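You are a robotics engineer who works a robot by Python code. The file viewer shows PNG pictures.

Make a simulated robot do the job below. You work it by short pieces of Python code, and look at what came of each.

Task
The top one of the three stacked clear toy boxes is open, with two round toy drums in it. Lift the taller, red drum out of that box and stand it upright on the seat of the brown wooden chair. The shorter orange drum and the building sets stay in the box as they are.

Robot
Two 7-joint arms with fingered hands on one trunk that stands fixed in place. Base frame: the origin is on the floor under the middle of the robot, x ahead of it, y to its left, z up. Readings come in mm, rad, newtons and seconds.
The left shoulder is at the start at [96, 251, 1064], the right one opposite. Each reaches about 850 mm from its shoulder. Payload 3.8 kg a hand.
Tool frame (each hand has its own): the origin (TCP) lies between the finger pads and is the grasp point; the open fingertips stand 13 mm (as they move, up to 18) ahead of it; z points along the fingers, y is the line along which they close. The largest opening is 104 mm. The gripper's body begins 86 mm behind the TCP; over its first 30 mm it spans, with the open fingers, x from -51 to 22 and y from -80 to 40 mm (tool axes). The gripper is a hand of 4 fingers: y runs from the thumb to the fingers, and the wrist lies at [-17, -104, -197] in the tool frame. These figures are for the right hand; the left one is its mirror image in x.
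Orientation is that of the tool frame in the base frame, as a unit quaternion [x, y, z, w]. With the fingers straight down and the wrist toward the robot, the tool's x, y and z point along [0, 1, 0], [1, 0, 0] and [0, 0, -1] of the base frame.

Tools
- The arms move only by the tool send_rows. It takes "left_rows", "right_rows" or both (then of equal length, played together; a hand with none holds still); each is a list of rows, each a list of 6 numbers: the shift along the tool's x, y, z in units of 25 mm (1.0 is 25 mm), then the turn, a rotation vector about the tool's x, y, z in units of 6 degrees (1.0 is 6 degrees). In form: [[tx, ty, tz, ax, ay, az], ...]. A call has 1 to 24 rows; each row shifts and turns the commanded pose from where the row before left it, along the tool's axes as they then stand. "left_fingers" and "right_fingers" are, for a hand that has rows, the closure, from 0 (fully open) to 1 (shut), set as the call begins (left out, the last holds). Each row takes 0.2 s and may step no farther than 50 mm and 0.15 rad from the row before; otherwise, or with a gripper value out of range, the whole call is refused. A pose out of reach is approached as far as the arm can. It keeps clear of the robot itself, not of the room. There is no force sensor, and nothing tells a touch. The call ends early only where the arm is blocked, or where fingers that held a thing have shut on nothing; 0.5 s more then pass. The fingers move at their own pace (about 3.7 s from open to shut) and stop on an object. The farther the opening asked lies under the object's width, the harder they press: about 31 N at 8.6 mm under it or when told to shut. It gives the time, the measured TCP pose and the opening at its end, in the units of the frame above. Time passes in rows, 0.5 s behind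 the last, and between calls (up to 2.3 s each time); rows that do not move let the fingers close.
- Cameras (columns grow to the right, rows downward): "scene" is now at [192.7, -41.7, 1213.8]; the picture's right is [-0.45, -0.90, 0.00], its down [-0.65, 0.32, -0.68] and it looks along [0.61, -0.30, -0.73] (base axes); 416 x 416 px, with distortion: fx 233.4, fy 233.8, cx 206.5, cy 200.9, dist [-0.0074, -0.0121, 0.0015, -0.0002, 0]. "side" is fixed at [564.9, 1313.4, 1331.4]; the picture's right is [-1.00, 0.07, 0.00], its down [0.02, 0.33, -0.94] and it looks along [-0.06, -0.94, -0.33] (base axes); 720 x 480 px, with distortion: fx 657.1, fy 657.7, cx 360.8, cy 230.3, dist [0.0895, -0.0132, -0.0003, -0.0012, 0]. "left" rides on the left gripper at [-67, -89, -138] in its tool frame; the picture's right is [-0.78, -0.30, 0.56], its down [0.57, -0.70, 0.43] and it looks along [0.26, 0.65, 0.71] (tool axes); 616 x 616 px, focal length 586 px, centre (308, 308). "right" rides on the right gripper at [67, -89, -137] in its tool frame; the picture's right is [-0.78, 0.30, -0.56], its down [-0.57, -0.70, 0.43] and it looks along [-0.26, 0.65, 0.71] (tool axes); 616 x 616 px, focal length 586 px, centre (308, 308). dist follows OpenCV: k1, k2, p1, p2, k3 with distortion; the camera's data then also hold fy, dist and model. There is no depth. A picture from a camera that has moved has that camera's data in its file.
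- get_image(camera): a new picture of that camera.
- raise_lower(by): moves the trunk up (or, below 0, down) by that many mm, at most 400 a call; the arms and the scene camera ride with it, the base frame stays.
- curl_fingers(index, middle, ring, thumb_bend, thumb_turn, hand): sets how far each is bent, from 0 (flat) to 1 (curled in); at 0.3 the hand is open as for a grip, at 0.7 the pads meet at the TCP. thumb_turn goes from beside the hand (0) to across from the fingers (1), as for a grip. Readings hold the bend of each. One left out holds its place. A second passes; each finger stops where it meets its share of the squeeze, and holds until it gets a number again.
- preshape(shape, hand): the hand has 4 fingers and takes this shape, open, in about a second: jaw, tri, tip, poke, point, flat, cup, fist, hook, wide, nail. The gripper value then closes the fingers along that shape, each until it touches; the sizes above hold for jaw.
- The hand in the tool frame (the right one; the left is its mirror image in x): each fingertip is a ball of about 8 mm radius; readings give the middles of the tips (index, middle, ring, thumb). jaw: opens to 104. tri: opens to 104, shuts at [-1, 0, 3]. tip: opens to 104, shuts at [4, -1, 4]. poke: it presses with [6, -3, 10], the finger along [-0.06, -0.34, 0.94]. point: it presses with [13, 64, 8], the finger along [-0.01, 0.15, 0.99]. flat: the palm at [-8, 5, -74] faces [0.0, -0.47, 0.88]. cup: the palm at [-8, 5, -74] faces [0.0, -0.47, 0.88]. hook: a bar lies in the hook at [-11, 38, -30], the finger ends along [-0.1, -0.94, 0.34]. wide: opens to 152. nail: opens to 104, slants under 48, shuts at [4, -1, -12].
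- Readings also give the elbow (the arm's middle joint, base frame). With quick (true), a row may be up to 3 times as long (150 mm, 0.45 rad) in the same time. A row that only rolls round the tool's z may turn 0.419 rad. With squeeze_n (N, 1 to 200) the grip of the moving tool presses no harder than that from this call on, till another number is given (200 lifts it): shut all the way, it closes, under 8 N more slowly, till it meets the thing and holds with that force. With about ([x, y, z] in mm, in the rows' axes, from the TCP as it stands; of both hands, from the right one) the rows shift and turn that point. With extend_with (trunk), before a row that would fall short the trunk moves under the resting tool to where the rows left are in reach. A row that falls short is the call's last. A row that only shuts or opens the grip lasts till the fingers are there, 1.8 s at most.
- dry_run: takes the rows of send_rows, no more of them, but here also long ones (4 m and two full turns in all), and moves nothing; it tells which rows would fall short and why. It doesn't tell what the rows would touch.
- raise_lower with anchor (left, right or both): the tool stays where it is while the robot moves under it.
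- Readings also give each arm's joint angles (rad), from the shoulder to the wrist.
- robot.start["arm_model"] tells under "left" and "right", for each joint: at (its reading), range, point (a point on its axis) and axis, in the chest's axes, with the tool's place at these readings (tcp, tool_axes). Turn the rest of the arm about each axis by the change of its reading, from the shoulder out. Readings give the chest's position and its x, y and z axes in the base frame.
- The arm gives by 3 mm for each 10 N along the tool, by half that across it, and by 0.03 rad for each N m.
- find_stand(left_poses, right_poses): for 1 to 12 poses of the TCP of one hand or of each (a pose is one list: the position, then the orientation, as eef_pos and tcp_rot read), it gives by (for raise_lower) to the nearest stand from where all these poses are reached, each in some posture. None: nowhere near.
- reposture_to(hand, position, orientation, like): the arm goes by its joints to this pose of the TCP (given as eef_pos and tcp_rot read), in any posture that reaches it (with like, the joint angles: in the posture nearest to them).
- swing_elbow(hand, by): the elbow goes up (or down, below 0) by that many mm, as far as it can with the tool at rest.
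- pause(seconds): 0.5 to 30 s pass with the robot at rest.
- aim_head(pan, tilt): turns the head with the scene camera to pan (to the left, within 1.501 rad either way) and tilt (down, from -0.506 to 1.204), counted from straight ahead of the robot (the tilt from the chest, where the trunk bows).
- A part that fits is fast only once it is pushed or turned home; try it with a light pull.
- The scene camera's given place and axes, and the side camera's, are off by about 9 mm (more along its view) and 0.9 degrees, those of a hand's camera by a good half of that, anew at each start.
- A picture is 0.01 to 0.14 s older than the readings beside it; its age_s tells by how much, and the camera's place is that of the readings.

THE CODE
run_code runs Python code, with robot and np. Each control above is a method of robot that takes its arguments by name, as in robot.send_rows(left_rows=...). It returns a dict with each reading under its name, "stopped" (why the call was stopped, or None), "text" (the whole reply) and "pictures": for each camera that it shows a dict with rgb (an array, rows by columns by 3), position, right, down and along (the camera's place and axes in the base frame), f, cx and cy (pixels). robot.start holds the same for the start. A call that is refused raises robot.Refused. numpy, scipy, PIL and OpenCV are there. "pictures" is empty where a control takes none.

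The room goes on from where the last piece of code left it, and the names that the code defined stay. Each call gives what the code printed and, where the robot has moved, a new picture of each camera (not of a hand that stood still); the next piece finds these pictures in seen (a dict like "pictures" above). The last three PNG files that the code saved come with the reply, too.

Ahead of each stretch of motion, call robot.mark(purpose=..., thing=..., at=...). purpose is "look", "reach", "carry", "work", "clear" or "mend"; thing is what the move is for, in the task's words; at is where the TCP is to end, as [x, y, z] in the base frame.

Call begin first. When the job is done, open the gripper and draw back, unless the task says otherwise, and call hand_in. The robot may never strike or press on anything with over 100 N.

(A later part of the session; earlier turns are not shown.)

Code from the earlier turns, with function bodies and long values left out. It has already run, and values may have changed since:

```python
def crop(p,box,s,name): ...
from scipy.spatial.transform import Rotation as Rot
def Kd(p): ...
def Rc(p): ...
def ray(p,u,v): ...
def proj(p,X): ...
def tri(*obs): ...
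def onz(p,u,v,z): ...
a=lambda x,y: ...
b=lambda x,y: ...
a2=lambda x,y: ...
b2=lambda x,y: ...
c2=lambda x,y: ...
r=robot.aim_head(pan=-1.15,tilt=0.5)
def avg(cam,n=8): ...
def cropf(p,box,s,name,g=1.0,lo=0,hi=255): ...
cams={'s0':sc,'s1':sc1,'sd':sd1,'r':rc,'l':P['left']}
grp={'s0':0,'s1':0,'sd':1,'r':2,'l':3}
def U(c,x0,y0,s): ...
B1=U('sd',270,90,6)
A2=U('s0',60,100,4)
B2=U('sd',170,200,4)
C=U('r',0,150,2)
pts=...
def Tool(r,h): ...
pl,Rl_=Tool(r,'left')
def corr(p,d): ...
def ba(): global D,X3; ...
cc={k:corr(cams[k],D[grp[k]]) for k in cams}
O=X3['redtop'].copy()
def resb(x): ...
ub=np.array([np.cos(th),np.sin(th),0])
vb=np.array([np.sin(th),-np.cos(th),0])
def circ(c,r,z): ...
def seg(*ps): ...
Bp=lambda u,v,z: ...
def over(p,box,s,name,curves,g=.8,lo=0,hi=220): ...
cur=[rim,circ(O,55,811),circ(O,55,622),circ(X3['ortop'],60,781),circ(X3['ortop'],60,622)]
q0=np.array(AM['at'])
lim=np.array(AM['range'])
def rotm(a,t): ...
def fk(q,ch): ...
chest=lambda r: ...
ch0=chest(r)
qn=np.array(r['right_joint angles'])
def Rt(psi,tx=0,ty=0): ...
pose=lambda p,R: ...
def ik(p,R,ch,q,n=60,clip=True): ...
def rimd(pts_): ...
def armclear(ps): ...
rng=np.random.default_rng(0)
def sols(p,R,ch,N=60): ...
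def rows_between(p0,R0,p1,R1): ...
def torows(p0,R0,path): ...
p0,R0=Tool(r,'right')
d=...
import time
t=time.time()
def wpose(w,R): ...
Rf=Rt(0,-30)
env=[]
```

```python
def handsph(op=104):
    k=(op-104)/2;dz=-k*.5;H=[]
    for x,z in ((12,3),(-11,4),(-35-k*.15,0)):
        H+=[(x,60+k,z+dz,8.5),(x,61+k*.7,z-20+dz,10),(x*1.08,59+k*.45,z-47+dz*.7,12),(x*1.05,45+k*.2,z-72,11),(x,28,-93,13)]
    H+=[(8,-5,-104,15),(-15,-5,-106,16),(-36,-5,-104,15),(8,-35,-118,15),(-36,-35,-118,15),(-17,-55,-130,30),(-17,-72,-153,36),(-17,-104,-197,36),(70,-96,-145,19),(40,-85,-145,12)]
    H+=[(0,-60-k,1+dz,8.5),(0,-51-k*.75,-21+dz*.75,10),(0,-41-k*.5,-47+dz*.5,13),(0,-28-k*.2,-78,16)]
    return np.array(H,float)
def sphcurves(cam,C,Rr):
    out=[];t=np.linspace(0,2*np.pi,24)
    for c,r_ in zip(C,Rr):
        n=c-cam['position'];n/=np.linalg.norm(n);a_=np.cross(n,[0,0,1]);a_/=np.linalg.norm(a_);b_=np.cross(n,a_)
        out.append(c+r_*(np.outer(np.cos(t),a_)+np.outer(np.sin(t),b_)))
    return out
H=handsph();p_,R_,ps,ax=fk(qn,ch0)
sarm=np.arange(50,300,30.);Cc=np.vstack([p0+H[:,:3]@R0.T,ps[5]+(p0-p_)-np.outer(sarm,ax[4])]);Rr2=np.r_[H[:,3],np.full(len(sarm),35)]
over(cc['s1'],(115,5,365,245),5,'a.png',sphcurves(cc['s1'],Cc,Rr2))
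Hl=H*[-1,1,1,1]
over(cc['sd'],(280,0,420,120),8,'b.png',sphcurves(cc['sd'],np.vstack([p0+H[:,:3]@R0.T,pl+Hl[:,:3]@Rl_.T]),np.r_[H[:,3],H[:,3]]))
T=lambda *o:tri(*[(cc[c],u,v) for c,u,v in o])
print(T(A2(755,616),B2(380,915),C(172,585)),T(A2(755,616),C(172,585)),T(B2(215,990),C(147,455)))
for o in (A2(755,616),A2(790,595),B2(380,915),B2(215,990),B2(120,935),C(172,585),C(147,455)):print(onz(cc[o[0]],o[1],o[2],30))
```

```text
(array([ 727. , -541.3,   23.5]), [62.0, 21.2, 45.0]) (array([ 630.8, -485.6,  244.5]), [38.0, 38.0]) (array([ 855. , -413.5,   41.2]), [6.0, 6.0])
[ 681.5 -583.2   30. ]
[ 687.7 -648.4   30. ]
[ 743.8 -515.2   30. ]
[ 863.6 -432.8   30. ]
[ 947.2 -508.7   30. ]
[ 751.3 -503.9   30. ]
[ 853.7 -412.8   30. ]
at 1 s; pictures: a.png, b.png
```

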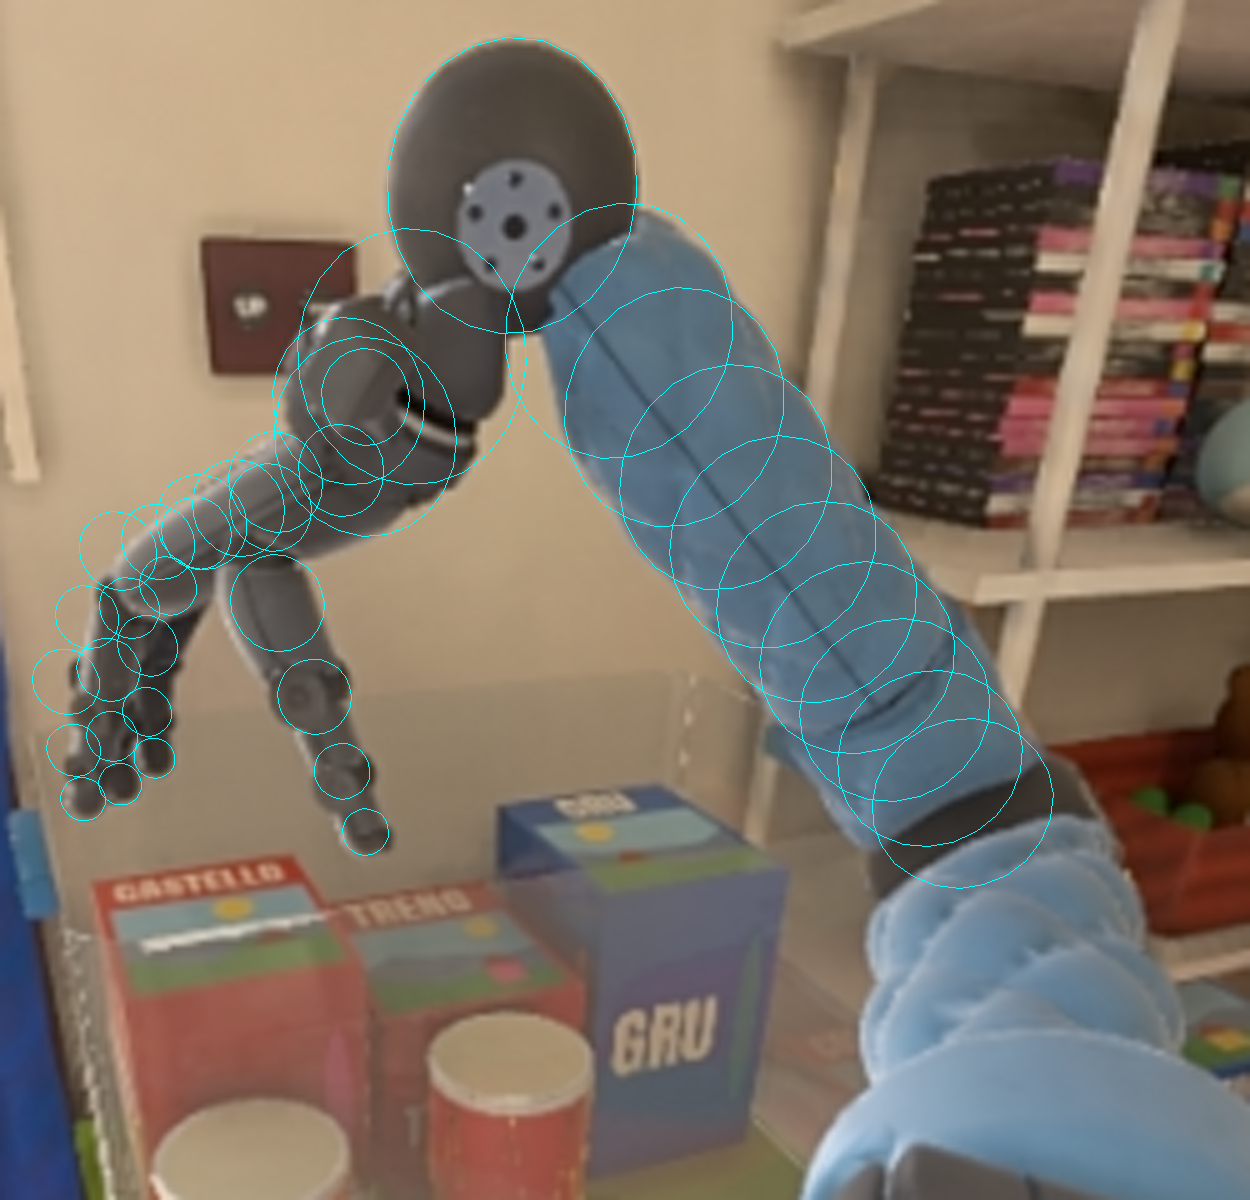

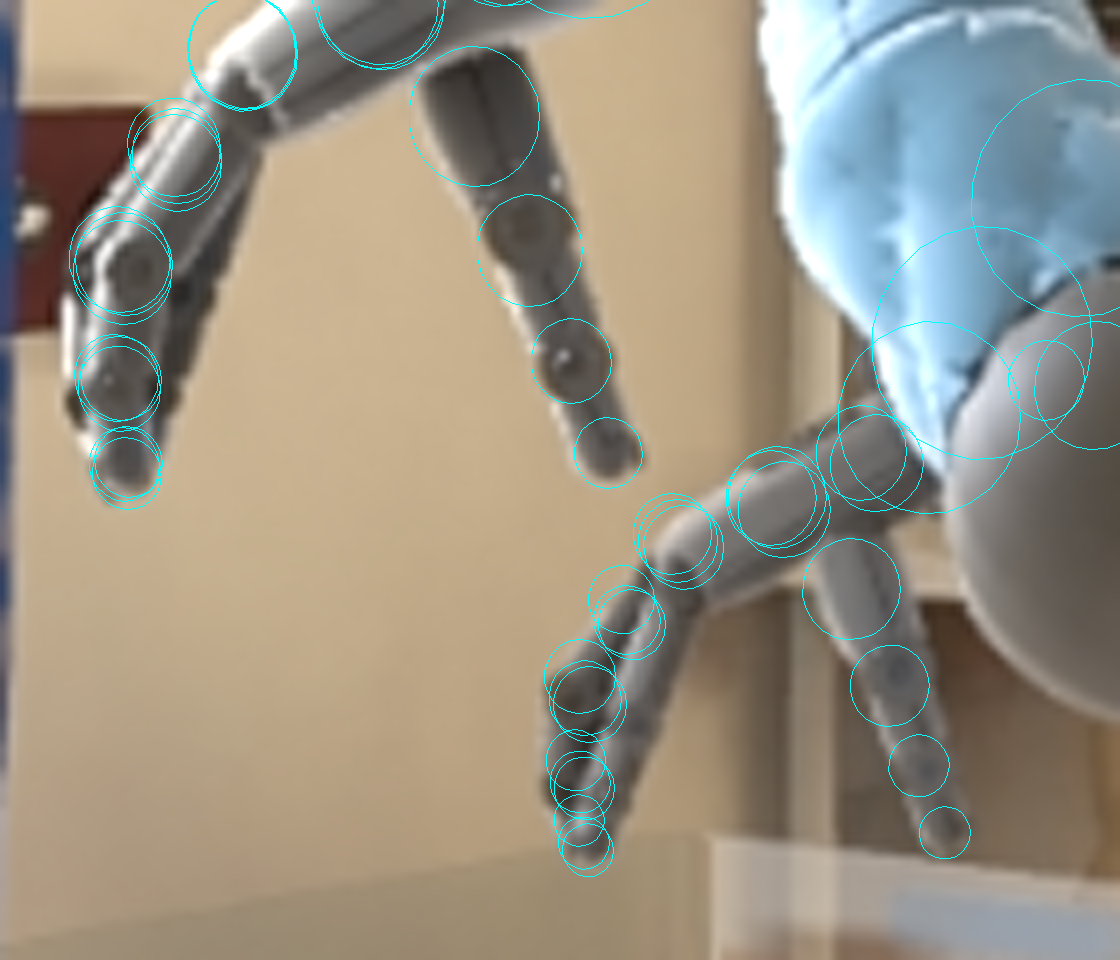

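```python
def chmodel(by):
    x=np.interp(by,[-218,-200,-100,0,100,200,300,400,540],[198,189,141,97,66,45,31,24,24]);t=np.arcsin((x-24)/352)
    R=rotm([0,1,0],t);return np.array([x,-2.3,1063.5+by])-R@[16,0,0],R
def toB(X): X=np.atleast_2d(X);d=X-O;return np.c_[d@ub,d@vb,X[:,2]]
def boxd(B,lo,hi): return np.linalg.norm(np.maximum(np.maximum(np.array(lo)-B,B-np.array(hi)),0),axis=1)
def obst(C,r_):
    B=toB(C)
    d={'front':boxd(B,[-296,-79,0],[268,-75,976]),'back':boxd(B,[-296,285,0],[268,290,976]),'endL':boxd(B,[264,-79,0],[268,290,976]),
     'gru':boxd(B,[-260,63,0],[-95,267,885]),'tre':boxd(B,[-90,66,0],[80,265,812]),'cas':boxd(B,[82,68,0],[238,262,865]),
     'orange':np.hypot(np.maximum(np.hypot(B[:,0]-181,B[:,1]+7)-60,0),np.maximum(B[:,2]-782,0))}
    return {k:float((v-r_).min()) for k,v in d.items()}
sarm=np.arange(0,300,10.);rarm=np.interp(sarm,[0,200,260,300],[36,36,42,46])
def handclear(p,R,op):
    H=handsph(op);return obst(p+H[:,:3]@R.T,H[:,3])
def foreclear(q,ch):
    p,R,ps,ax=fk(q,ch);return min(obst(np.vstack([ps[5]-np.outer(sarm,ax[4]),np.linspace(ps[1],ps[3],12)]),np.r_[rarm,np.full(12,55)]).values())
def nullstep(q,ch):
    pp,RR,ps,ax=fk(q,ch);J=np.vstack([np.cross(ax,pp-ps).T/300,ax.T]);n=np.linalg.svd(J)[2][-1]
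    dz=sum(np.cross(ax[i],ps[3]-ps[i])[2]*n[i] for i in range(3));return n*np.sign(dz),abs(dz)
marg=lambda q:np.minimum(q-lim[:,0],lim[:,1]-q)
def sweep(p,R,ch,q):
    q,ok=ik(p,R,ch,np.array(q,float),clip=False);out=[]
    if not ok:return out
    for sg in (1,-1):
        qq=q.copy();n0=nullstep(qq,ch)[0]*sg
        for i in range(30):
            n=nullstep(qq,ch)[0];n*=np.sign(n@n0);n0=n;qq,ok=ik(p,R,ch,qq+.12*n,clip=False)
            if ok and marg(qq).min()>0.1:out.append((foreclear(qq,ch),qq,fk(qq,ch)[2][3]))
    return out
for psi in (-130,-138,-146):
  for ty in (0,-8,-16,-24):
    R=Rt(psi,2,ty);p=np.array([372,-714,793.])+R@[4,0,0];hc=handclear(p,R,136)
    print(psi,ty,'wrist',toB(p+R@[-17,-104,-197]).round(),{k:round(v) for k,v in hc.items() if v<60})
    for by in (-60,0,60,120,180):
        s_=''
        for seed in ([2.3,.6,2.4,1.3,2.4,-.9,2.1],[-.7,2.3,-.4,1.3,2.2,-1,2.2]):
            so=sweep(p,R,chmodel(by),seed)
            if so:
                c,q,e=max(so,key=lambda a:a[0]);s_+=f' | {round(c)} {q.round(1)} {e.round()}'
        print('    ',by,s_)
```

```text
-130 0 wrist [[ 96. -21. 994.]] {'front': 20, 'gru': 37, 'tre': 34, 'cas': 57, 'orange': 41}
     -60  | 16 [ 2.7  0.5  2.4  1.5  2.5 -0.7  1.9] [ 316. -434. 1190.] | 15 [-0.3  2.5 -0.7  1.5  2.2 -0.9  2.1] [ 273. -468. 1193.]
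     0  | 17 [ 2.4  0.6  2.5  1.4  2.6 -0.7  1.9] [ 324. -439. 1199.] | 17 [-0.6  2.4 -0.5  1.4  2.3 -0.8  2.1] [ 290. -469. 1205.]
     60  | 17 [-0.9  2.4 -0.4  1.3  2.3 -0.8  2.1] [ 294. -476. 1213.]
     120 
     180 
-130 -8 wrist [[ 98.   6. 993.]] {'front': 40, 'gru': 33, 'tre': 31, 'cas': 46, 'orange': 41}
     -60  | 32 [ 2.7  0.6  2.4  1.4  2.5 -0.9  1.7] [ 318. -447. 1173.] | 32 [-0.4  2.4 -0.6  1.4  2.3 -1.   1.9] [ 290. -470. 1175.]
     0  | 34 [-0.7  2.4 -0.5  1.3  2.4 -0.9  1.9] [ 302. -471. 1185.]
     60  | 35 [-1.   2.4 -0.4  1.1  2.4 -0.9  1.9] [ 301. -477. 1190.]
     120 
     180 
-130 -16 wrist [[101.  34. 989.]] {'front': 42, 'gru': 29, 'tre': 26, 'cas': 31, 'orange': 40}
     -60  | 42 [ 2.5  0.6  2.4  1.2  2.7 -1.1  1.6] [ 334. -451. 1148.] | 42 [-0.5  2.4 -0.6  1.2  2.4 -1.1  1.7] [ 310. -471. 1152.]
     0  | 44 [-0.8  2.4 -0.4  1.1  2.5 -1.1  1.7] [ 308. -478. 1158.]
     60 
     120 
     180 
-130 -24 wrist [[103.  60. 982.]] {'front': 45, 'gru': 26, 'tre': 19, 'cas': 15, 'orange': 40}
     -60  | 42 [ 2.4  0.6  2.4  1.1  2.8 -1.3  1.4] [ 348. -455. 1116.] | 44 [-0.6  2.4 -0.5  1.1  2.5 -1.3  1.5] [ 323. -478. 1122.]
     0  | 43 [-1.   2.4 -0.3  0.9  2.5 -1.3  1.5] [ 316. -482. 1121.]
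     60 
     120 
     180 
-138 0 wrist [[ 98.  -8. 994.]] {'front': 23, 'gru': 45, 'tre': 44, 'cas': 52, 'orange': 42}
     -60  | 25 [ 2.7  0.6  2.5  1.5  2.4 -0.9  2. ] [ 300. -454. 1184.] | 24 [-0.3  2.4 -0.6  1.5  2.2 -1.   2.1] [ 279. -471. 1184.]
     0  | 25 [ 2.3  0.5  2.4  1.4  2.8 -0.8  1.9] [ 335. -434. 1186.] | 26 [-0.7  2.4 -0.5  1.4  2.3 -0.9  2.1] [ 294. -472. 1196.]
     60  | 27 [-1.   2.4 -0.4  1.2  2.4 -0.9  2.2] [ 295. -478. 1202.]
     120 
     180 
-138 -8 wrist [[ 96.  20. 993.]] {'front': 30, 'gru': 39, 'tre': 41, 'cas': 46, 'orange': 42}
     -60  | 39 [ 2.6  0.6  2.4  1.3  2.6 -1.   1.8] [ 322. -452. 1162.] | 39 [-0.4  2.4 -0.6  1.3  2.4 -1.1  1.9] [ 294. -474. 1165.]
     0  | 41 [-0.8  2.4 -0.5  1.2  2.5 -1.1  1.9] [ 304. -475. 1173.]
     60  | 42 [-1.   2.3 -0.2  1.   2.3 -1.1  2. ] [ 287. -493. 1176.]
     120 
     180 
-138 -16 wrist [[ 95.  48. 989.]] {'front': 32, 'gru': 34, 'tre': 34, 'cas': 31, 'orange': 42}
     -60  | 46 [ 2.5  0.6  2.5  1.1  2.7 -1.2  1.6] [ 335. -458. 1135.] | 46 [-0.6  2.4 -0.6  1.1  2.5 -1.3  1.7] [ 314. -476. 1139.]
     0  | 48 [-0.9  2.4 -0.4  1.   2.6 -1.3  1.7] [ 309. -483. 1143.]
     60 
     120 
     180 
-138 -24 wrist [[ 93.  74. 982.]] {'front': 34, 'gru': 29, 'tre': 27, 'cas': 15, 'orange': 42}
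     -60  | 44 [-0.7  2.4 -0.5  0.9  2.6 -1.4  1.6] [ 324. -485. 1105.]
     0 
     60 
     120 
     180 
-146 0 wrist [[ 98.   6. 994.]] {'front': 14, 'gru': 53, 'tre': 39, 'cas': 42, 'orange': 46}
     -60  | 32 [ 2.6  0.6  2.4  1.4  2.6 -0.9  2. ] [ 325. -441. 1171.] | 32 [-0.4  2.4 -0.6  1.4  2.3 -1.1  2.2] [ 284. -475. 1175.]
     0  | 34 [-0.7  2.5 -0.5  1.3  2.5 -1.   2.1] [ 306. -467. 1185.]
     60  | 35 [-1.   2.4 -0.3  1.1  2.4 -1.   2.2] [ 297. -481. 1191.]
     120 
     180 
-146 -8 wrist [[ 93.  33. 993.]] {'front': 20, 'gru': 47, 'tre': 37, 'cas': 41, 'orange': 46}
     -60  | 45 [ 2.6  0.6  2.4  1.2  2.7 -1.1  1.8] [ 325. -458. 1151.] | 45 [-0.5  2.4 -0.6  1.2  2.5 -1.2  1.9] [ 309. -470. 1153.]
     0  | 47 [-0.8  2.4 -0.5  1.1  2.6 -1.2  2. ] [ 306. -478. 1161.]
     60 
     120 
     180 
-146 -16 wrist [[ 87.  60. 989.]] {'front': 22, 'gru': 41, 'tre': 33, 'cas': 33, 'orange': 46}
     -60  | 49 [-0.6  2.4 -0.6  1.   2.6 -1.4  1.8] [ 316. -482. 1125.]
     0  | 49 [-1.   2.4 -0.4  0.9  2.6 -1.4  1.8] [ 310. -487. 1126.]
     60 
     120 
     180 
-146 -24 wrist [[ 82.  86. 982.]] {'front': 24, 'gru': 35, 'tre': 30, 'cas': 18, 'orange': 46}
     -60  | 40 [-0.8  2.3 -0.5  0.8  2.6 -1.6  1.6] [ 324. -492. 1086.]
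     0 
     60 
     120 
     180
at 1 s; pictures: none, as the robot has not moved
```

```python
Rg=Rt(-139,2,-12)
def hz(v): v=np.array(v,float);v[2]=0;return v/np.linalg.norm(v)
pg=np.array([O[0],O[1],791.])+4*hz(Rg[:,0])-3*hz(Rg[:,1]);print(pg,handclear(pg,Rg,152))
so=sweep(pg,Rg,ch0,[-.7,2.3,-.4,1.3,2.2,-1,2.2]);so.sort(key=lambda a:a[1][1])
for c,q,e in so[::2]:
    qq=q.copy()
    for z in np.arange(800,1041,20): qq,ok=ik(np.r_[pg[:2],z],Rg,ch0,qq,clip=False)
    print(round(c),q.round(2),e.round(),'-> at 1040',ok,qq.round(2),fk(qq,ch0)[2][3].round())
ppre=np.r_[pg[:2],1030.]
for c,q,e in sorted(sweep(ppre,Rg,ch0,[-.7,2.3,-.4,1.3,2.2,-1,2.2]),key=lambda a:a[1][2])[::2]:print(round(c),q.round(2),e.round())
for psi in (-139,-120,-100,-80,-60,-40):
    so=sweep(np.r_[pg[:2],1170],Rt(psi,2,-12),ch0,[-.7,2.3,-.4,1.,2.2,-1.7,2.])
    if so:
        c,q,e=max(so,key=lambda a:marg(a[1]).min());print(psi,len(so),q.round(2),e.round())
    else:print(psi,None)
```

```text
[ 376.81852434 -715.40602083  791.        ] {'front': 29.00643158851296, 'back': 156.34840186763543, 'endL': 130.98028250729232, 'gru': 35.682307492711764, 'tre': 38.4983311759188, 'cas': 37.51877165927647, 'orange': 35.07538355098754}
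18 [-1.01  1.85  0.78  1.07  1.46 -1.72  2.08] [ 206. -556. 1081.] -> at 1040 True [-0.52  1.98  0.85  0.89  1.19 -2.21  1.73] [ 210. -539. 1161.]
23 [-0.91  1.89  0.59  1.07  1.55 -1.66  2.09] [ 211. -553. 1093.] -> at 1040 True [-0.42  2.02  0.62  0.89  1.34 -2.15  1.75] [ 208. -534. 1176.]
28 [-0.82  1.94  0.41  1.07  1.65 -1.6   2.09] [ 219. -548. 1106.] -> at 1040 True [-0.34  2.09  0.38  0.89  1.51 -2.07  1.77] [ 209. -526. 1194.]
33 [-0.77  2.    0.24  1.07  1.76 -1.53  2.08] [ 230. -541. 1119.] -> at 1040 True [-0.3   2.17  0.16  0.89  1.7  -1.98  1.76] [ 213. -515. 1212.]
38 [-0.74  2.08  0.08  1.07  1.9  -1.45  2.05] [ 243. -532. 1132.] -> at 1040 True [-0.29  2.26 -0.04  0.89  1.88 -1.89  1.74] [ 220. -501. 1228.]
41 [-0.74  2.16 -0.07  1.07  2.05 -1.37  2.02] [ 258. -520. 1143.] -> at 1040 True [-0.31  2.34 -0.21  0.89  2.04 -1.81  1.71] [ 230. -488. 1240.]
44 [-0.76  2.24 -0.2   1.07  2.2  -1.29  1.97] [ 274. -507. 1151.] -> at 1040 True [-0.34  2.41 -0.36  0.89  2.2  -1.73  1.66] [ 241. -474. 1249.]
46 [-0.81  2.36 -0.38  1.07  2.45 -1.19  1.87] [ 300. -486. 1156.] -> at 1040 True [-0.4   2.51 -0.56  0.89  2.43 -1.65  1.58] [ 260. -455. 1256.]
46 [-0.86  2.43 -0.49  1.07  2.62 -1.14  1.8 ] [ 316. -471. 1155.] -> at 1040 True [-0.45  2.57 -0.69  0.89  2.58 -1.6   1.52] [ 273. -442. 1256.]
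232 [-0.35  2.42 -0.39  0.91  2.24 -1.7   1.67] [ 243. -472. 1249.]
229 [-0.31  2.35 -0.25  0.91  2.08 -1.77  1.72] [ 231. -486. 1241.]
226 [-0.29  2.27 -0.1   0.91  1.93 -1.84  1.76] [ 221. -499. 1231.]
-139 None
-120 2 [-0.25  2.43 -0.09  0.63  1.87 -1.89  1.2 ] [ 230. -464. 1268.]
-100 7 [ 0.    2.33  0.03  0.95  1.65 -1.79  1.08] [ 171. -484. 1276.]
-80 11 [ 0.2   2.23  0.06  1.13  1.54 -1.7   0.87] [ 128. -504. 1263.]
-60 14 [ 0.37  2.16  0.03  1.23  1.54 -1.59  0.58] [  96. -518. 1247.]
-40 20 [ 0.51  2.09  0.02  1.25  1.59 -1.52  0.25] [  77. -531. 1225.]
at 1 s; pictures: none, as the robot has not moved
```

```python
qpre,ok=ik(ppre,Rg,ch0,np.array([-0.31,2.33,-0.22,0.91,2.05,-1.78,1.73]));print(ok,qpre)
for s_ in np.linspace(0,1,11):
    q=qn+(qpre-qn)*s_;p,R,ps,ax=fk(q,ch0)
    print(round(s_,1),p.round(),R[:,2].round(2),round(min(handclear(p,R,152).values())),round(foreclear(q,ch0)),ps[3].round(),ps[5].round())
```

```text
True [-0.30668307  2.33243434 -0.2191821   0.91256295  2.05077084 -1.78197265  1.72883651]
0.0 [ 393. -445. 1076.] [ 0.  0. -1.] 103 152 [ 118. -574. 1053.] [ 288. -463. 1273.]
0.1 [ 402. -456. 1055.] [-0.17  0.11 -0.98] 62 162 [ 119. -574. 1078.] [ 332. -478. 1265.]
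0.2 [ 409. -470. 1033.] [-0.3   0.21 -0.93] 26 173 [ 123. -572. 1102.] [ 371. -496. 1252.]
0.3 [ 413. -489. 1013.] [-0.39  0.32 -0.87] 11 186 [ 130. -567. 1125.] [ 404. -517. 1234.]
0.4 [ 414. -513.  994.] [-0.42  0.41 -0.81] 27 190 [ 139. -561. 1147.] [ 429. -541. 1215.]
0.5 [ 412. -542.  980.] [-0.4   0.48 -0.78] 31 182 [ 150. -553. 1167.] [ 447. -567. 1199.]
0.6 [ 407. -574.  971.] [-0.36  0.52 -0.78] 32 177 [ 163. -544. 1186.] [ 457. -594. 1187.]
0.7 [ 399. -610.  970.] [-0.29  0.51 -0.81] 31 180 [ 177. -532. 1202.] [ 463. -621. 1184.]
0.8 [ 391. -647.  979.] [-0.22  0.45 -0.86] 30 190 [ 193. -519. 1217.] [ 464. -643. 1189.]
0.9 [ 383. -683.  998.] [-0.16  0.34 -0.93] 40 207 [ 211. -505. 1229.] [ 465. -661. 1205.]
1.0 [ 377. -715. 1030.] [-0.11  0.18 -0.98] 72 229 [ 229. -489. 1239.] [ 467. -670. 1229.]
at 1 s; pictures: none, as the robot has not moved
```

```python
for z,psi in ((1080,-135),(1100,-130),(1120,-125),(1100,-120),(1120,-115)):
    qq,ok=ik(np.r_[pg[:2],z],Rt(psi,2,-12),ch0,qpre);m=[];zz=[]
    for s_ in np.linspace(0,1,41):
        q=qn+(qq-qn)*s_;p,R,ps,ax=fk(q,ch0);m.append(min(handclear(p,R,152).values()));zz.append(p[2])
    q=qq.copy()
    for s_ in np.linspace(0,1,8):q,_=ik(np.r_[pg[:2],z+(1010-z)*s_],Rt(psi+(-139-psi)*s_,2,-12),ch0,q)
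    for z2 in np.linspace(1010,791,12):q,_=ik(np.r_[pg[:2],z2],Rg,ch0,q)
    print(z,psi,ok,qq.round(2),round(min(m)),round(min(zz)),'end',q.round(2),round(foreclear(q,ch0)))
```

```text
1080 -135 True [-0.28  2.38 -0.21  0.82  2.03 -1.84  1.58] 18 993 end [-0.74  2.16 -0.07  1.07  2.05 -1.36  2.02] 41
1100 -130 True [-0.24  2.4  -0.21  0.82  2.   -1.82  1.49] 24 1003 end [-0.74  2.16 -0.07  1.07  2.05 -1.37  2.02] 41
1120 -125 True [-0.21  2.41 -0.21  0.82  1.97 -1.81  1.4 ] 29 1013 end [-0.74  2.16 -0.07  1.07  2.05 -1.37  2.02] 41
1100 -120 True [-0.13  2.4  -0.23  0.97  1.94 -1.73  1.43] 30 1010 end [-0.74  2.16 -0.07  1.07  2.05 -1.37  2.02] 41
1120 -115 True [-0.1   2.41 -0.22  0.97  1.91 -1.72  1.33] 36 1020 end [-0.74  2.16 -0.07  1.07  2.05 -1.37  2.02] 41
at 1 s; pictures: none, as the robot has not moved
```

```python
p1=np.r_[pg[:2],1125.];R1=Rt(-110,2,-12)
q1,ok=ik(p1,R1,ch0,qpre);print(ok,q1.round(2))
robot.mark(purpose='reach',thing='red drum',at=pg.round(1).tolist())
r=robot.preshape(shape='wide',hand='right');print(r['right_fingertips'],r['right_opening'])
r=robot.reposture_to(hand='right',position=p1.tolist(),orientation=Rot.from_matrix(R1).as_quat().tolist(),like=q1.tolist())
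def rep(r):
    print('stopped',r['stopped'],'t',r['clock'])
    for k in r:
        if k.startswith('right') or k.startswith('chest') or k.startswith('trunk'):print(k,r[k])
    p,R=Tool(r,'right');print('fore',round(foreclear(np.array(r['right_joint angles']),chest(r))),{k:round(v) for k,v in handclear(p,R,r['right_opening']).items()})
rep(r)
```

```text
True [-0.05  2.41 -0.22  1.01  1.89 -1.68  1.28]
[[15.0, 81.3, -13.8], [-11.0, 82.5, -12.2], [-36.9, 82.5, -15.2], [-0.1, -84.0, -13.2]] 150.4
stopped None t 5.7
right_eef_pos [377.1, -716.2, 1124.6]
right_tcp_rot [0.979, -0.172, -0.101, -0.037]
right_opening 151.2
right_shape wide
right_bend [0.14, 0.16, 0.12, 0.0, 0.96]
right_fingertips [[15.0, 81.3, -13.8], [-11.1, 83.1, -13.3], [-37.1, 83.6, -16.8], [-0.5, -83.5, -14.1]]
right_joint angles [-0.023, 2.389, -0.192, 1.028, 1.847, -1.71, 1.288]
right_elbow [176.3, -476.2, 1283.8]
trunk travel left (down, up) [-218.0, 538.0]
chest position [81.5, -2.4, 1066.9]
chest axes [[0.9782, 0.0004, -0.2075], [0.0, 1.0, 0.0019], [0.2075, -0.0018, 0.9782]]
fore 309 {'front': 161, 'back': 269, 'endL': 238, 'gru': 236, 'tre': 307, 'cas': 281, 'orange': 351}
at 6 s; pictures: scene, right, side
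```

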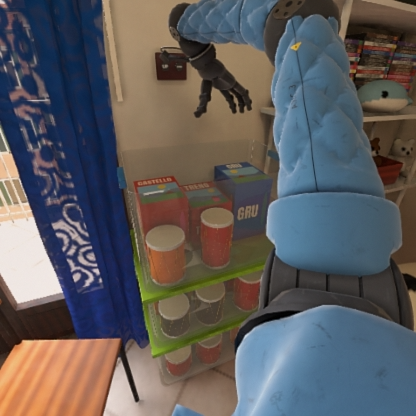

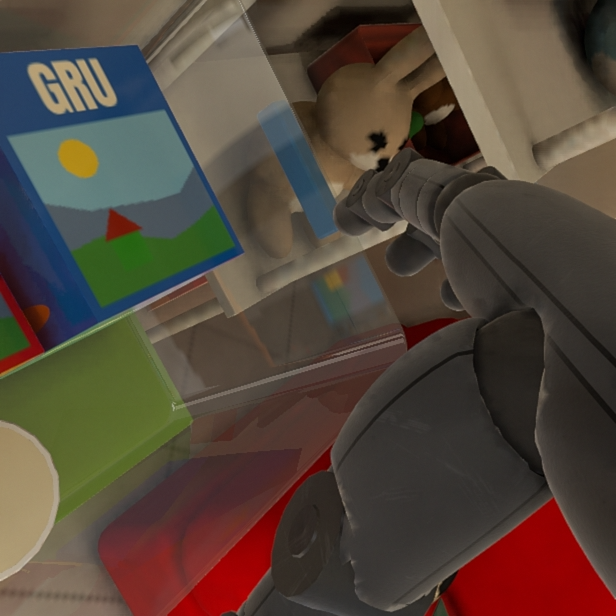

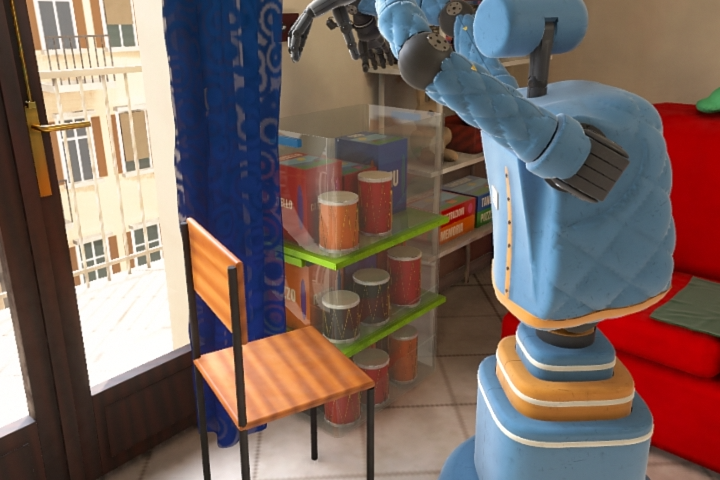

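```python
rA=r;r2=avg('right',4);cams['r2']=r2;grp['r2']=2
cr=corr(r2,D[2])
gru=seg(*[X3[k] for k in('gru_fl','gru_fr','gru_br','gru_bl','gru_fl')])
over(cr,(0,0,616,616),2,'a.png',cur+[gru,X3['tre_fr']])
def interp(p0,R0,p1,R1,n):
    rv=Rot.from_matrix(R0.T@R1).as_rotvec()
    return [(p0+(p1-p0)*s,R0@Rot.from_rotvec(rv*s).as_matrix()) for s in np.arange(1,n+1)/n]
path=interp(p1,R1,np.r_[pg[:2],1010],Rg,6)+interp(np.r_[pg[:2],1010],Rg,pg,Rg,10)
print(robot.dry_run(right_rows=torows(p1,R1,path))['text'])
```

```text
every row is in reach
right fingertips at the last pose, as now bent (base frame): [[326.0, -784.0, 799.0], [308.0, -766.0, 803.0], [291.0, -747.0, 813.0], [442.0, -664.0, 808.0]]
at 6 s; pictures: scene, side, a.png
```

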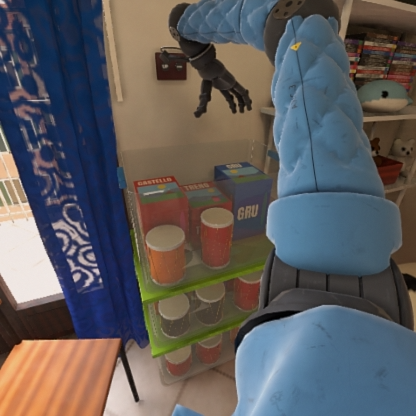

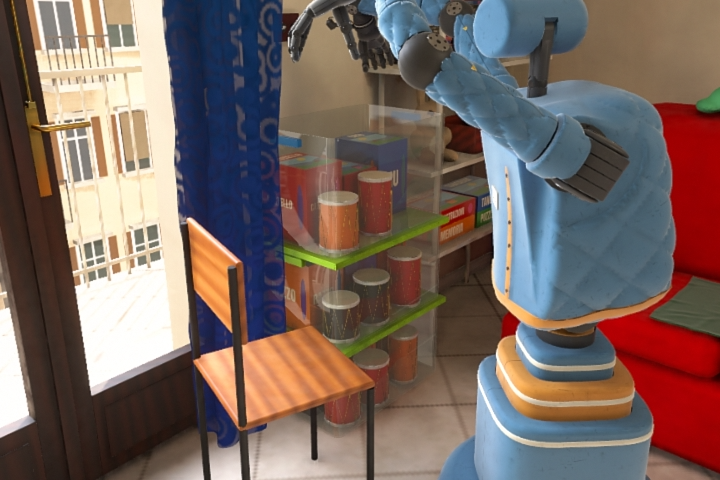

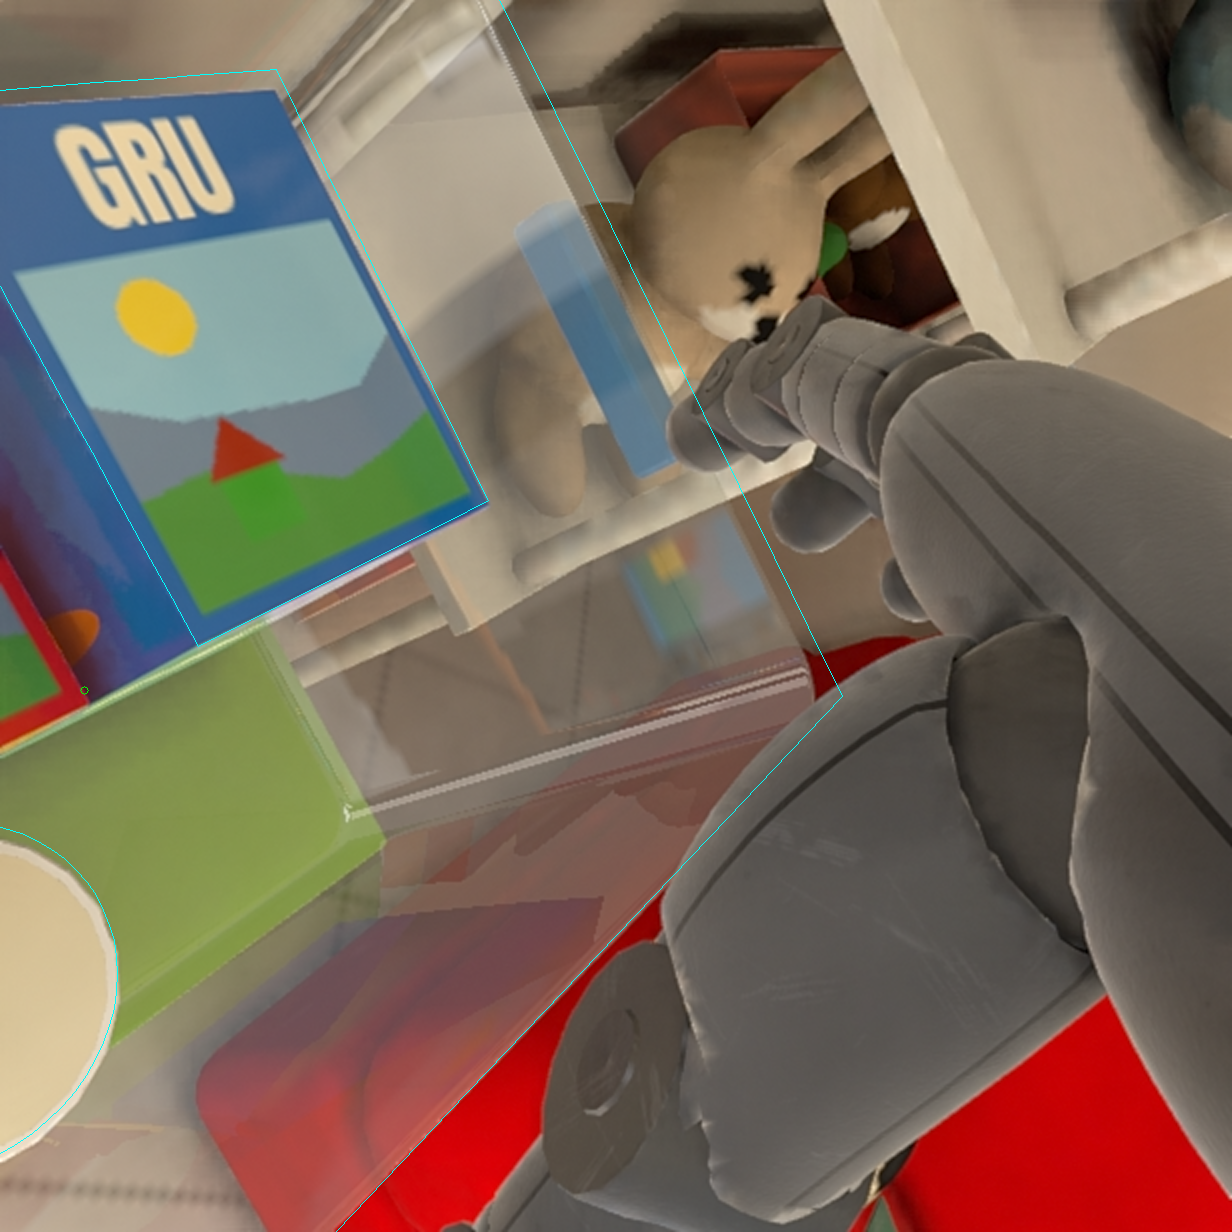

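```python
def go(path,**kw):
    global cmd,r
    r=robot.send_rows(right_rows=torows(cmd[0],cmd[1],path),**kw)
    cmd=(np.array(path[-1][0],float),path[-1][1]);rep(r)
    p,R=Tool(r,'right');print('err',(p-cmd[0]).round(1),np.degrees(Rot.from_matrix(R@cmd[1].T).as_rotvec()).round(2))
    return r
cmd=(p1,R1)
pa=np.r_[pg[:2],1000]-2*vb;pb=np.r_[pg[:2],900]-2*vb
go(interp(p1,R1,pa,Rg,5)+interp(pa,Rg,pb,Rg,4),right_fingers=0.06);
```

```text
stopped None t 8.6
right_eef_pos [374.9, -714.7, 901.2]
right_tcp_rot [0.904, -0.413, -0.089, -0.061]
right_opening 140.9
right_shape wide
right_bend [0.18, 0.19, 0.16, 0.0, 0.96]
right_fingertips [[14.7, 78.0, -10.2], [-11.6, 79.5, -9.4], [-36.8, 79.2, -12.6], [0.1, -80.1, -10.3]]
right_joint angles [-0.38, 2.18, -0.166, 1.124, 1.963, -1.59, 1.957]
right_elbow [217.9, -518.4, 1198.8]
right joints allow a turn about the tool's z of [0.524, -2.967]
trunk travel left (down, up) [-218.0, 538.0]
chest position [81.8, -2.6, 1066.8]
chest axes [[0.9782, 0.0004, -0.2078], [0.0, 1.0, 0.0021], [0.2078, -0.002, 0.9782]]
fore 124 {'front': 28, 'back': 166, 'endL': 168, 'gru': 51, 'tre': 98, 'cas': 66, 'orange': 129}
err [-0.5 -0.7  1.2] [ 0.24  0.04 -0.12]
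at 9 s; pictures: scene, right, side
```

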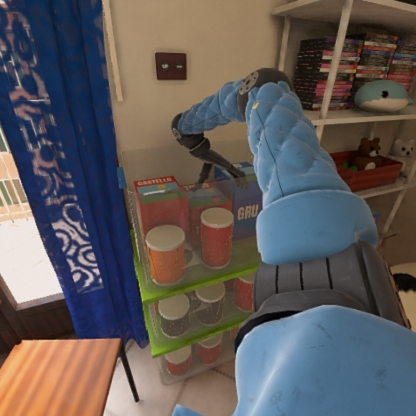

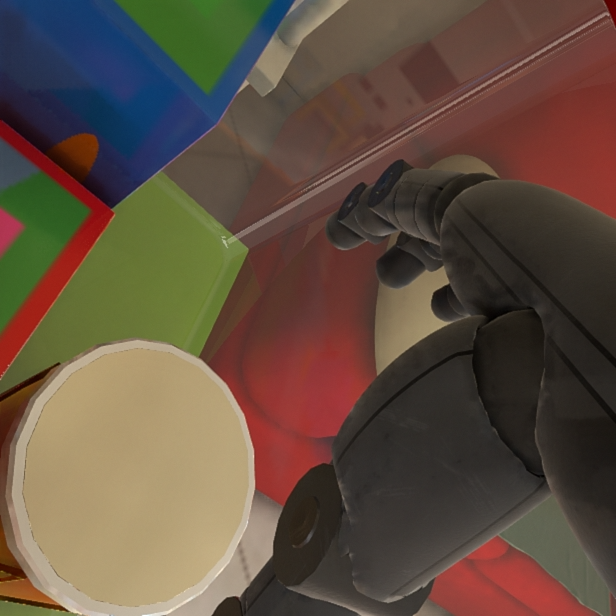

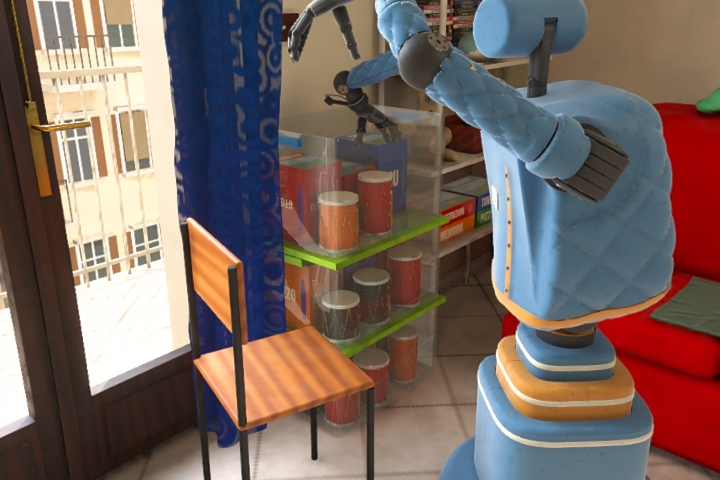

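```python
rB=r;r3=avg('right',4);sd3=avg('side',6);sc3=avg('scene',6)
cams['r3']=r3;grp['r3']=2
R2=U('r2',0,0,2);R3=U('r3',0,0,1)
pts['gru_fl']+= [R2(198,645),R3(217,122)];pts['gru_fr']+=[R2(488,502)];pts['gru_br']+=[R2(277,90)];pts['tre_fr']+=[R2(89,704),R3(115,212)]
pts['greenfar']=[B1(1075,759),R2(386,842),R3(249,249)]
ba();cc={k:corr(cams[k],D[grp[k]]) for k in cams}
p,R=Tool(rB,'right');tips=p+np.array(rB['right_fingertips'])@R.T
O2=X3['redtop']
over(cc['r3'],(0,0,616,616),2,'a.png',[circ(O2,55,O2[2])]+sphcurves(cc['r3'],tips,[8]*4))
c_=corr(sd3,D[1]);over(c_,(310,60,430,250),6,'b.png',[circ(O2,55,O2[2])]+sphcurves(c_,tips,[8]*4))
c_=corr(sc3,D[0]);over(c_,(160,100,280,280),6,'c.png',[circ(O2,55,O2[2])]+sphcurves(c_,tips,[8]*4))
```

```text
gru_fl [ 350. -830.  882.] [('s1', [0.5, 0.7]), ('sd', [-0.6, 0.2]), ('r2', [-1.4, -0.1]), ('r3', [0.9, -0.3])]
gru_fr [ 239. -942.  882.] [('s1', [0.2, -0.3]), ('sd', [-0.0, 0.1]), ('r2', [-0.2, 0.1])]
gru_bl [ 489. -968.  881.] [('s1', [0.0, 0.1]), ('sd', [-0.1, -0.1])]
gru_br [  376. -1080.   883.] [('s1', [-0.0, 0.2]), ('sd', [0.3, -0.2]), ('r2', [-0.3, -0.2])]
gru_bot [ 237. -942.  624.] [('s1', [0.1, 0.1]), ('sd', [-0.1, -0.1])]
cas_fl [ 590. -597.  862.] [('s1', [1.6, -0.1]), ('sd', [0.1, -0.0]), ('s0', [-1.2, -0.1])]
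cas_fr [ 479. -702.  864.] [('s1', [-0.4, 0.3]), ('sd', [-0.2, -0.1]), ('s0', [0.4, 0.1])]
cas_br [ 613. -836.  865.] [('s1', [-0.2, -0.0]), ('sd', [-0.2, -0.6]), ('s0', [0.1, 0.9])]
tre_fr [ 357. -823.  811.] [('s1', [0.5, 1.0]), ('sd', [-0.1, -0.5]), ('r2', [-0.9, -0.3]), ('r3', [0.3, -0.0])]
green [ 509. -451.  616.] [('s1', [0.3, -0.4]), ('sd', [0.2, 0.3]), ('s0', [-0.5, -0.6]), ('r', [-0.4, 0.2])]
seat_ff [ 585. -402.  446.] [('s0', [-0.1, -0.3]), ('sd', [0.7, 0.6]), ('r', [0.8, -0.4])]
seat_fn [431. -92. 447.] [('s0', [0.2, 1.0]), ('sd', [-0.7, -0.0])]
seat_bn [737.  57. 444.] [('s0', [-0.4, -1.3]), ('sd', [1.0, 0.0]), ('l', [-0.4, -1.1])]
back_tn [717.  49. 831.] [('s0', [-0.2, 0.4]), ('sd', [-0.0, -0.2]), ('l', [0.2, -0.6])]
back_tf [ 871. -255.  831.] [('s0', [-0.8, -0.2]), ('sd', [0.1, -0.0]), ('l', [-0.1, 0.0]), ('r', [0.2, 1.4])]
back_bf [ 875. -259.  637.] [('s0', [-0.1, -0.1]), ('l', [0.1, 0.8]), ('r', [0.7, -0.0])]
back_bn [716.  50. 644.] [('s0', [-0.1, -0.2]), ('sd', [-0.3, -0.0]), ('l', [0.8, 2.3])]
foot [ 585. -391.    0.] [('s0', [0.0, -0.1]), ('sd', [0.0, 0.0])]
redtop [ 372. -713.  811.] [('s1', [0.5, 0.1]), ('sd', [0.1, 0.0]), ('s0', [-0.2, -0.3])]
ortop [ 495. -580.  781.] [('s1', [0.3, -0.4]), ('sd', [0.0, -0.1]), ('s0', [-0.5, 0.2])]
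greenfar [  97. -861.  618.] [('sd', [-0.2, 0.2]), ('r2', [0.3, 0.3]), ('r3', [0.2, -0.3])]
known [ 336. -447. 1072.] [('s1', [-0.4, 0.1]), ('sd', [0.2, 0.2])]
known [ 455. -435. 1071.] [('s1', [0.2, 0.3]), ('sd', [0.3, 0.9]), ('s0', [0.5, -0.3])]
known [ 473.  -52. 1226.] [('sd', [0.2, 0.2])]
known [ 594.  -17. 1227.] [('sd', [-0.3, -0.6])]
[[ 8.8639 11.8316 -3.4856  0.005  -0.0121  0.0047]
 [ 4.144  -0.2692  1.4206  0.0002 -0.0052 -0.0049]
 [ 5.5845 -4.308  -1.1709  0.0033 -0.0025 -0.0061]
 [ 2.3027  1.7981 -0.0424  0.008  -0.0065 -0.0015]]
at 9 s; pictures: a.png, b.png, c.png
```

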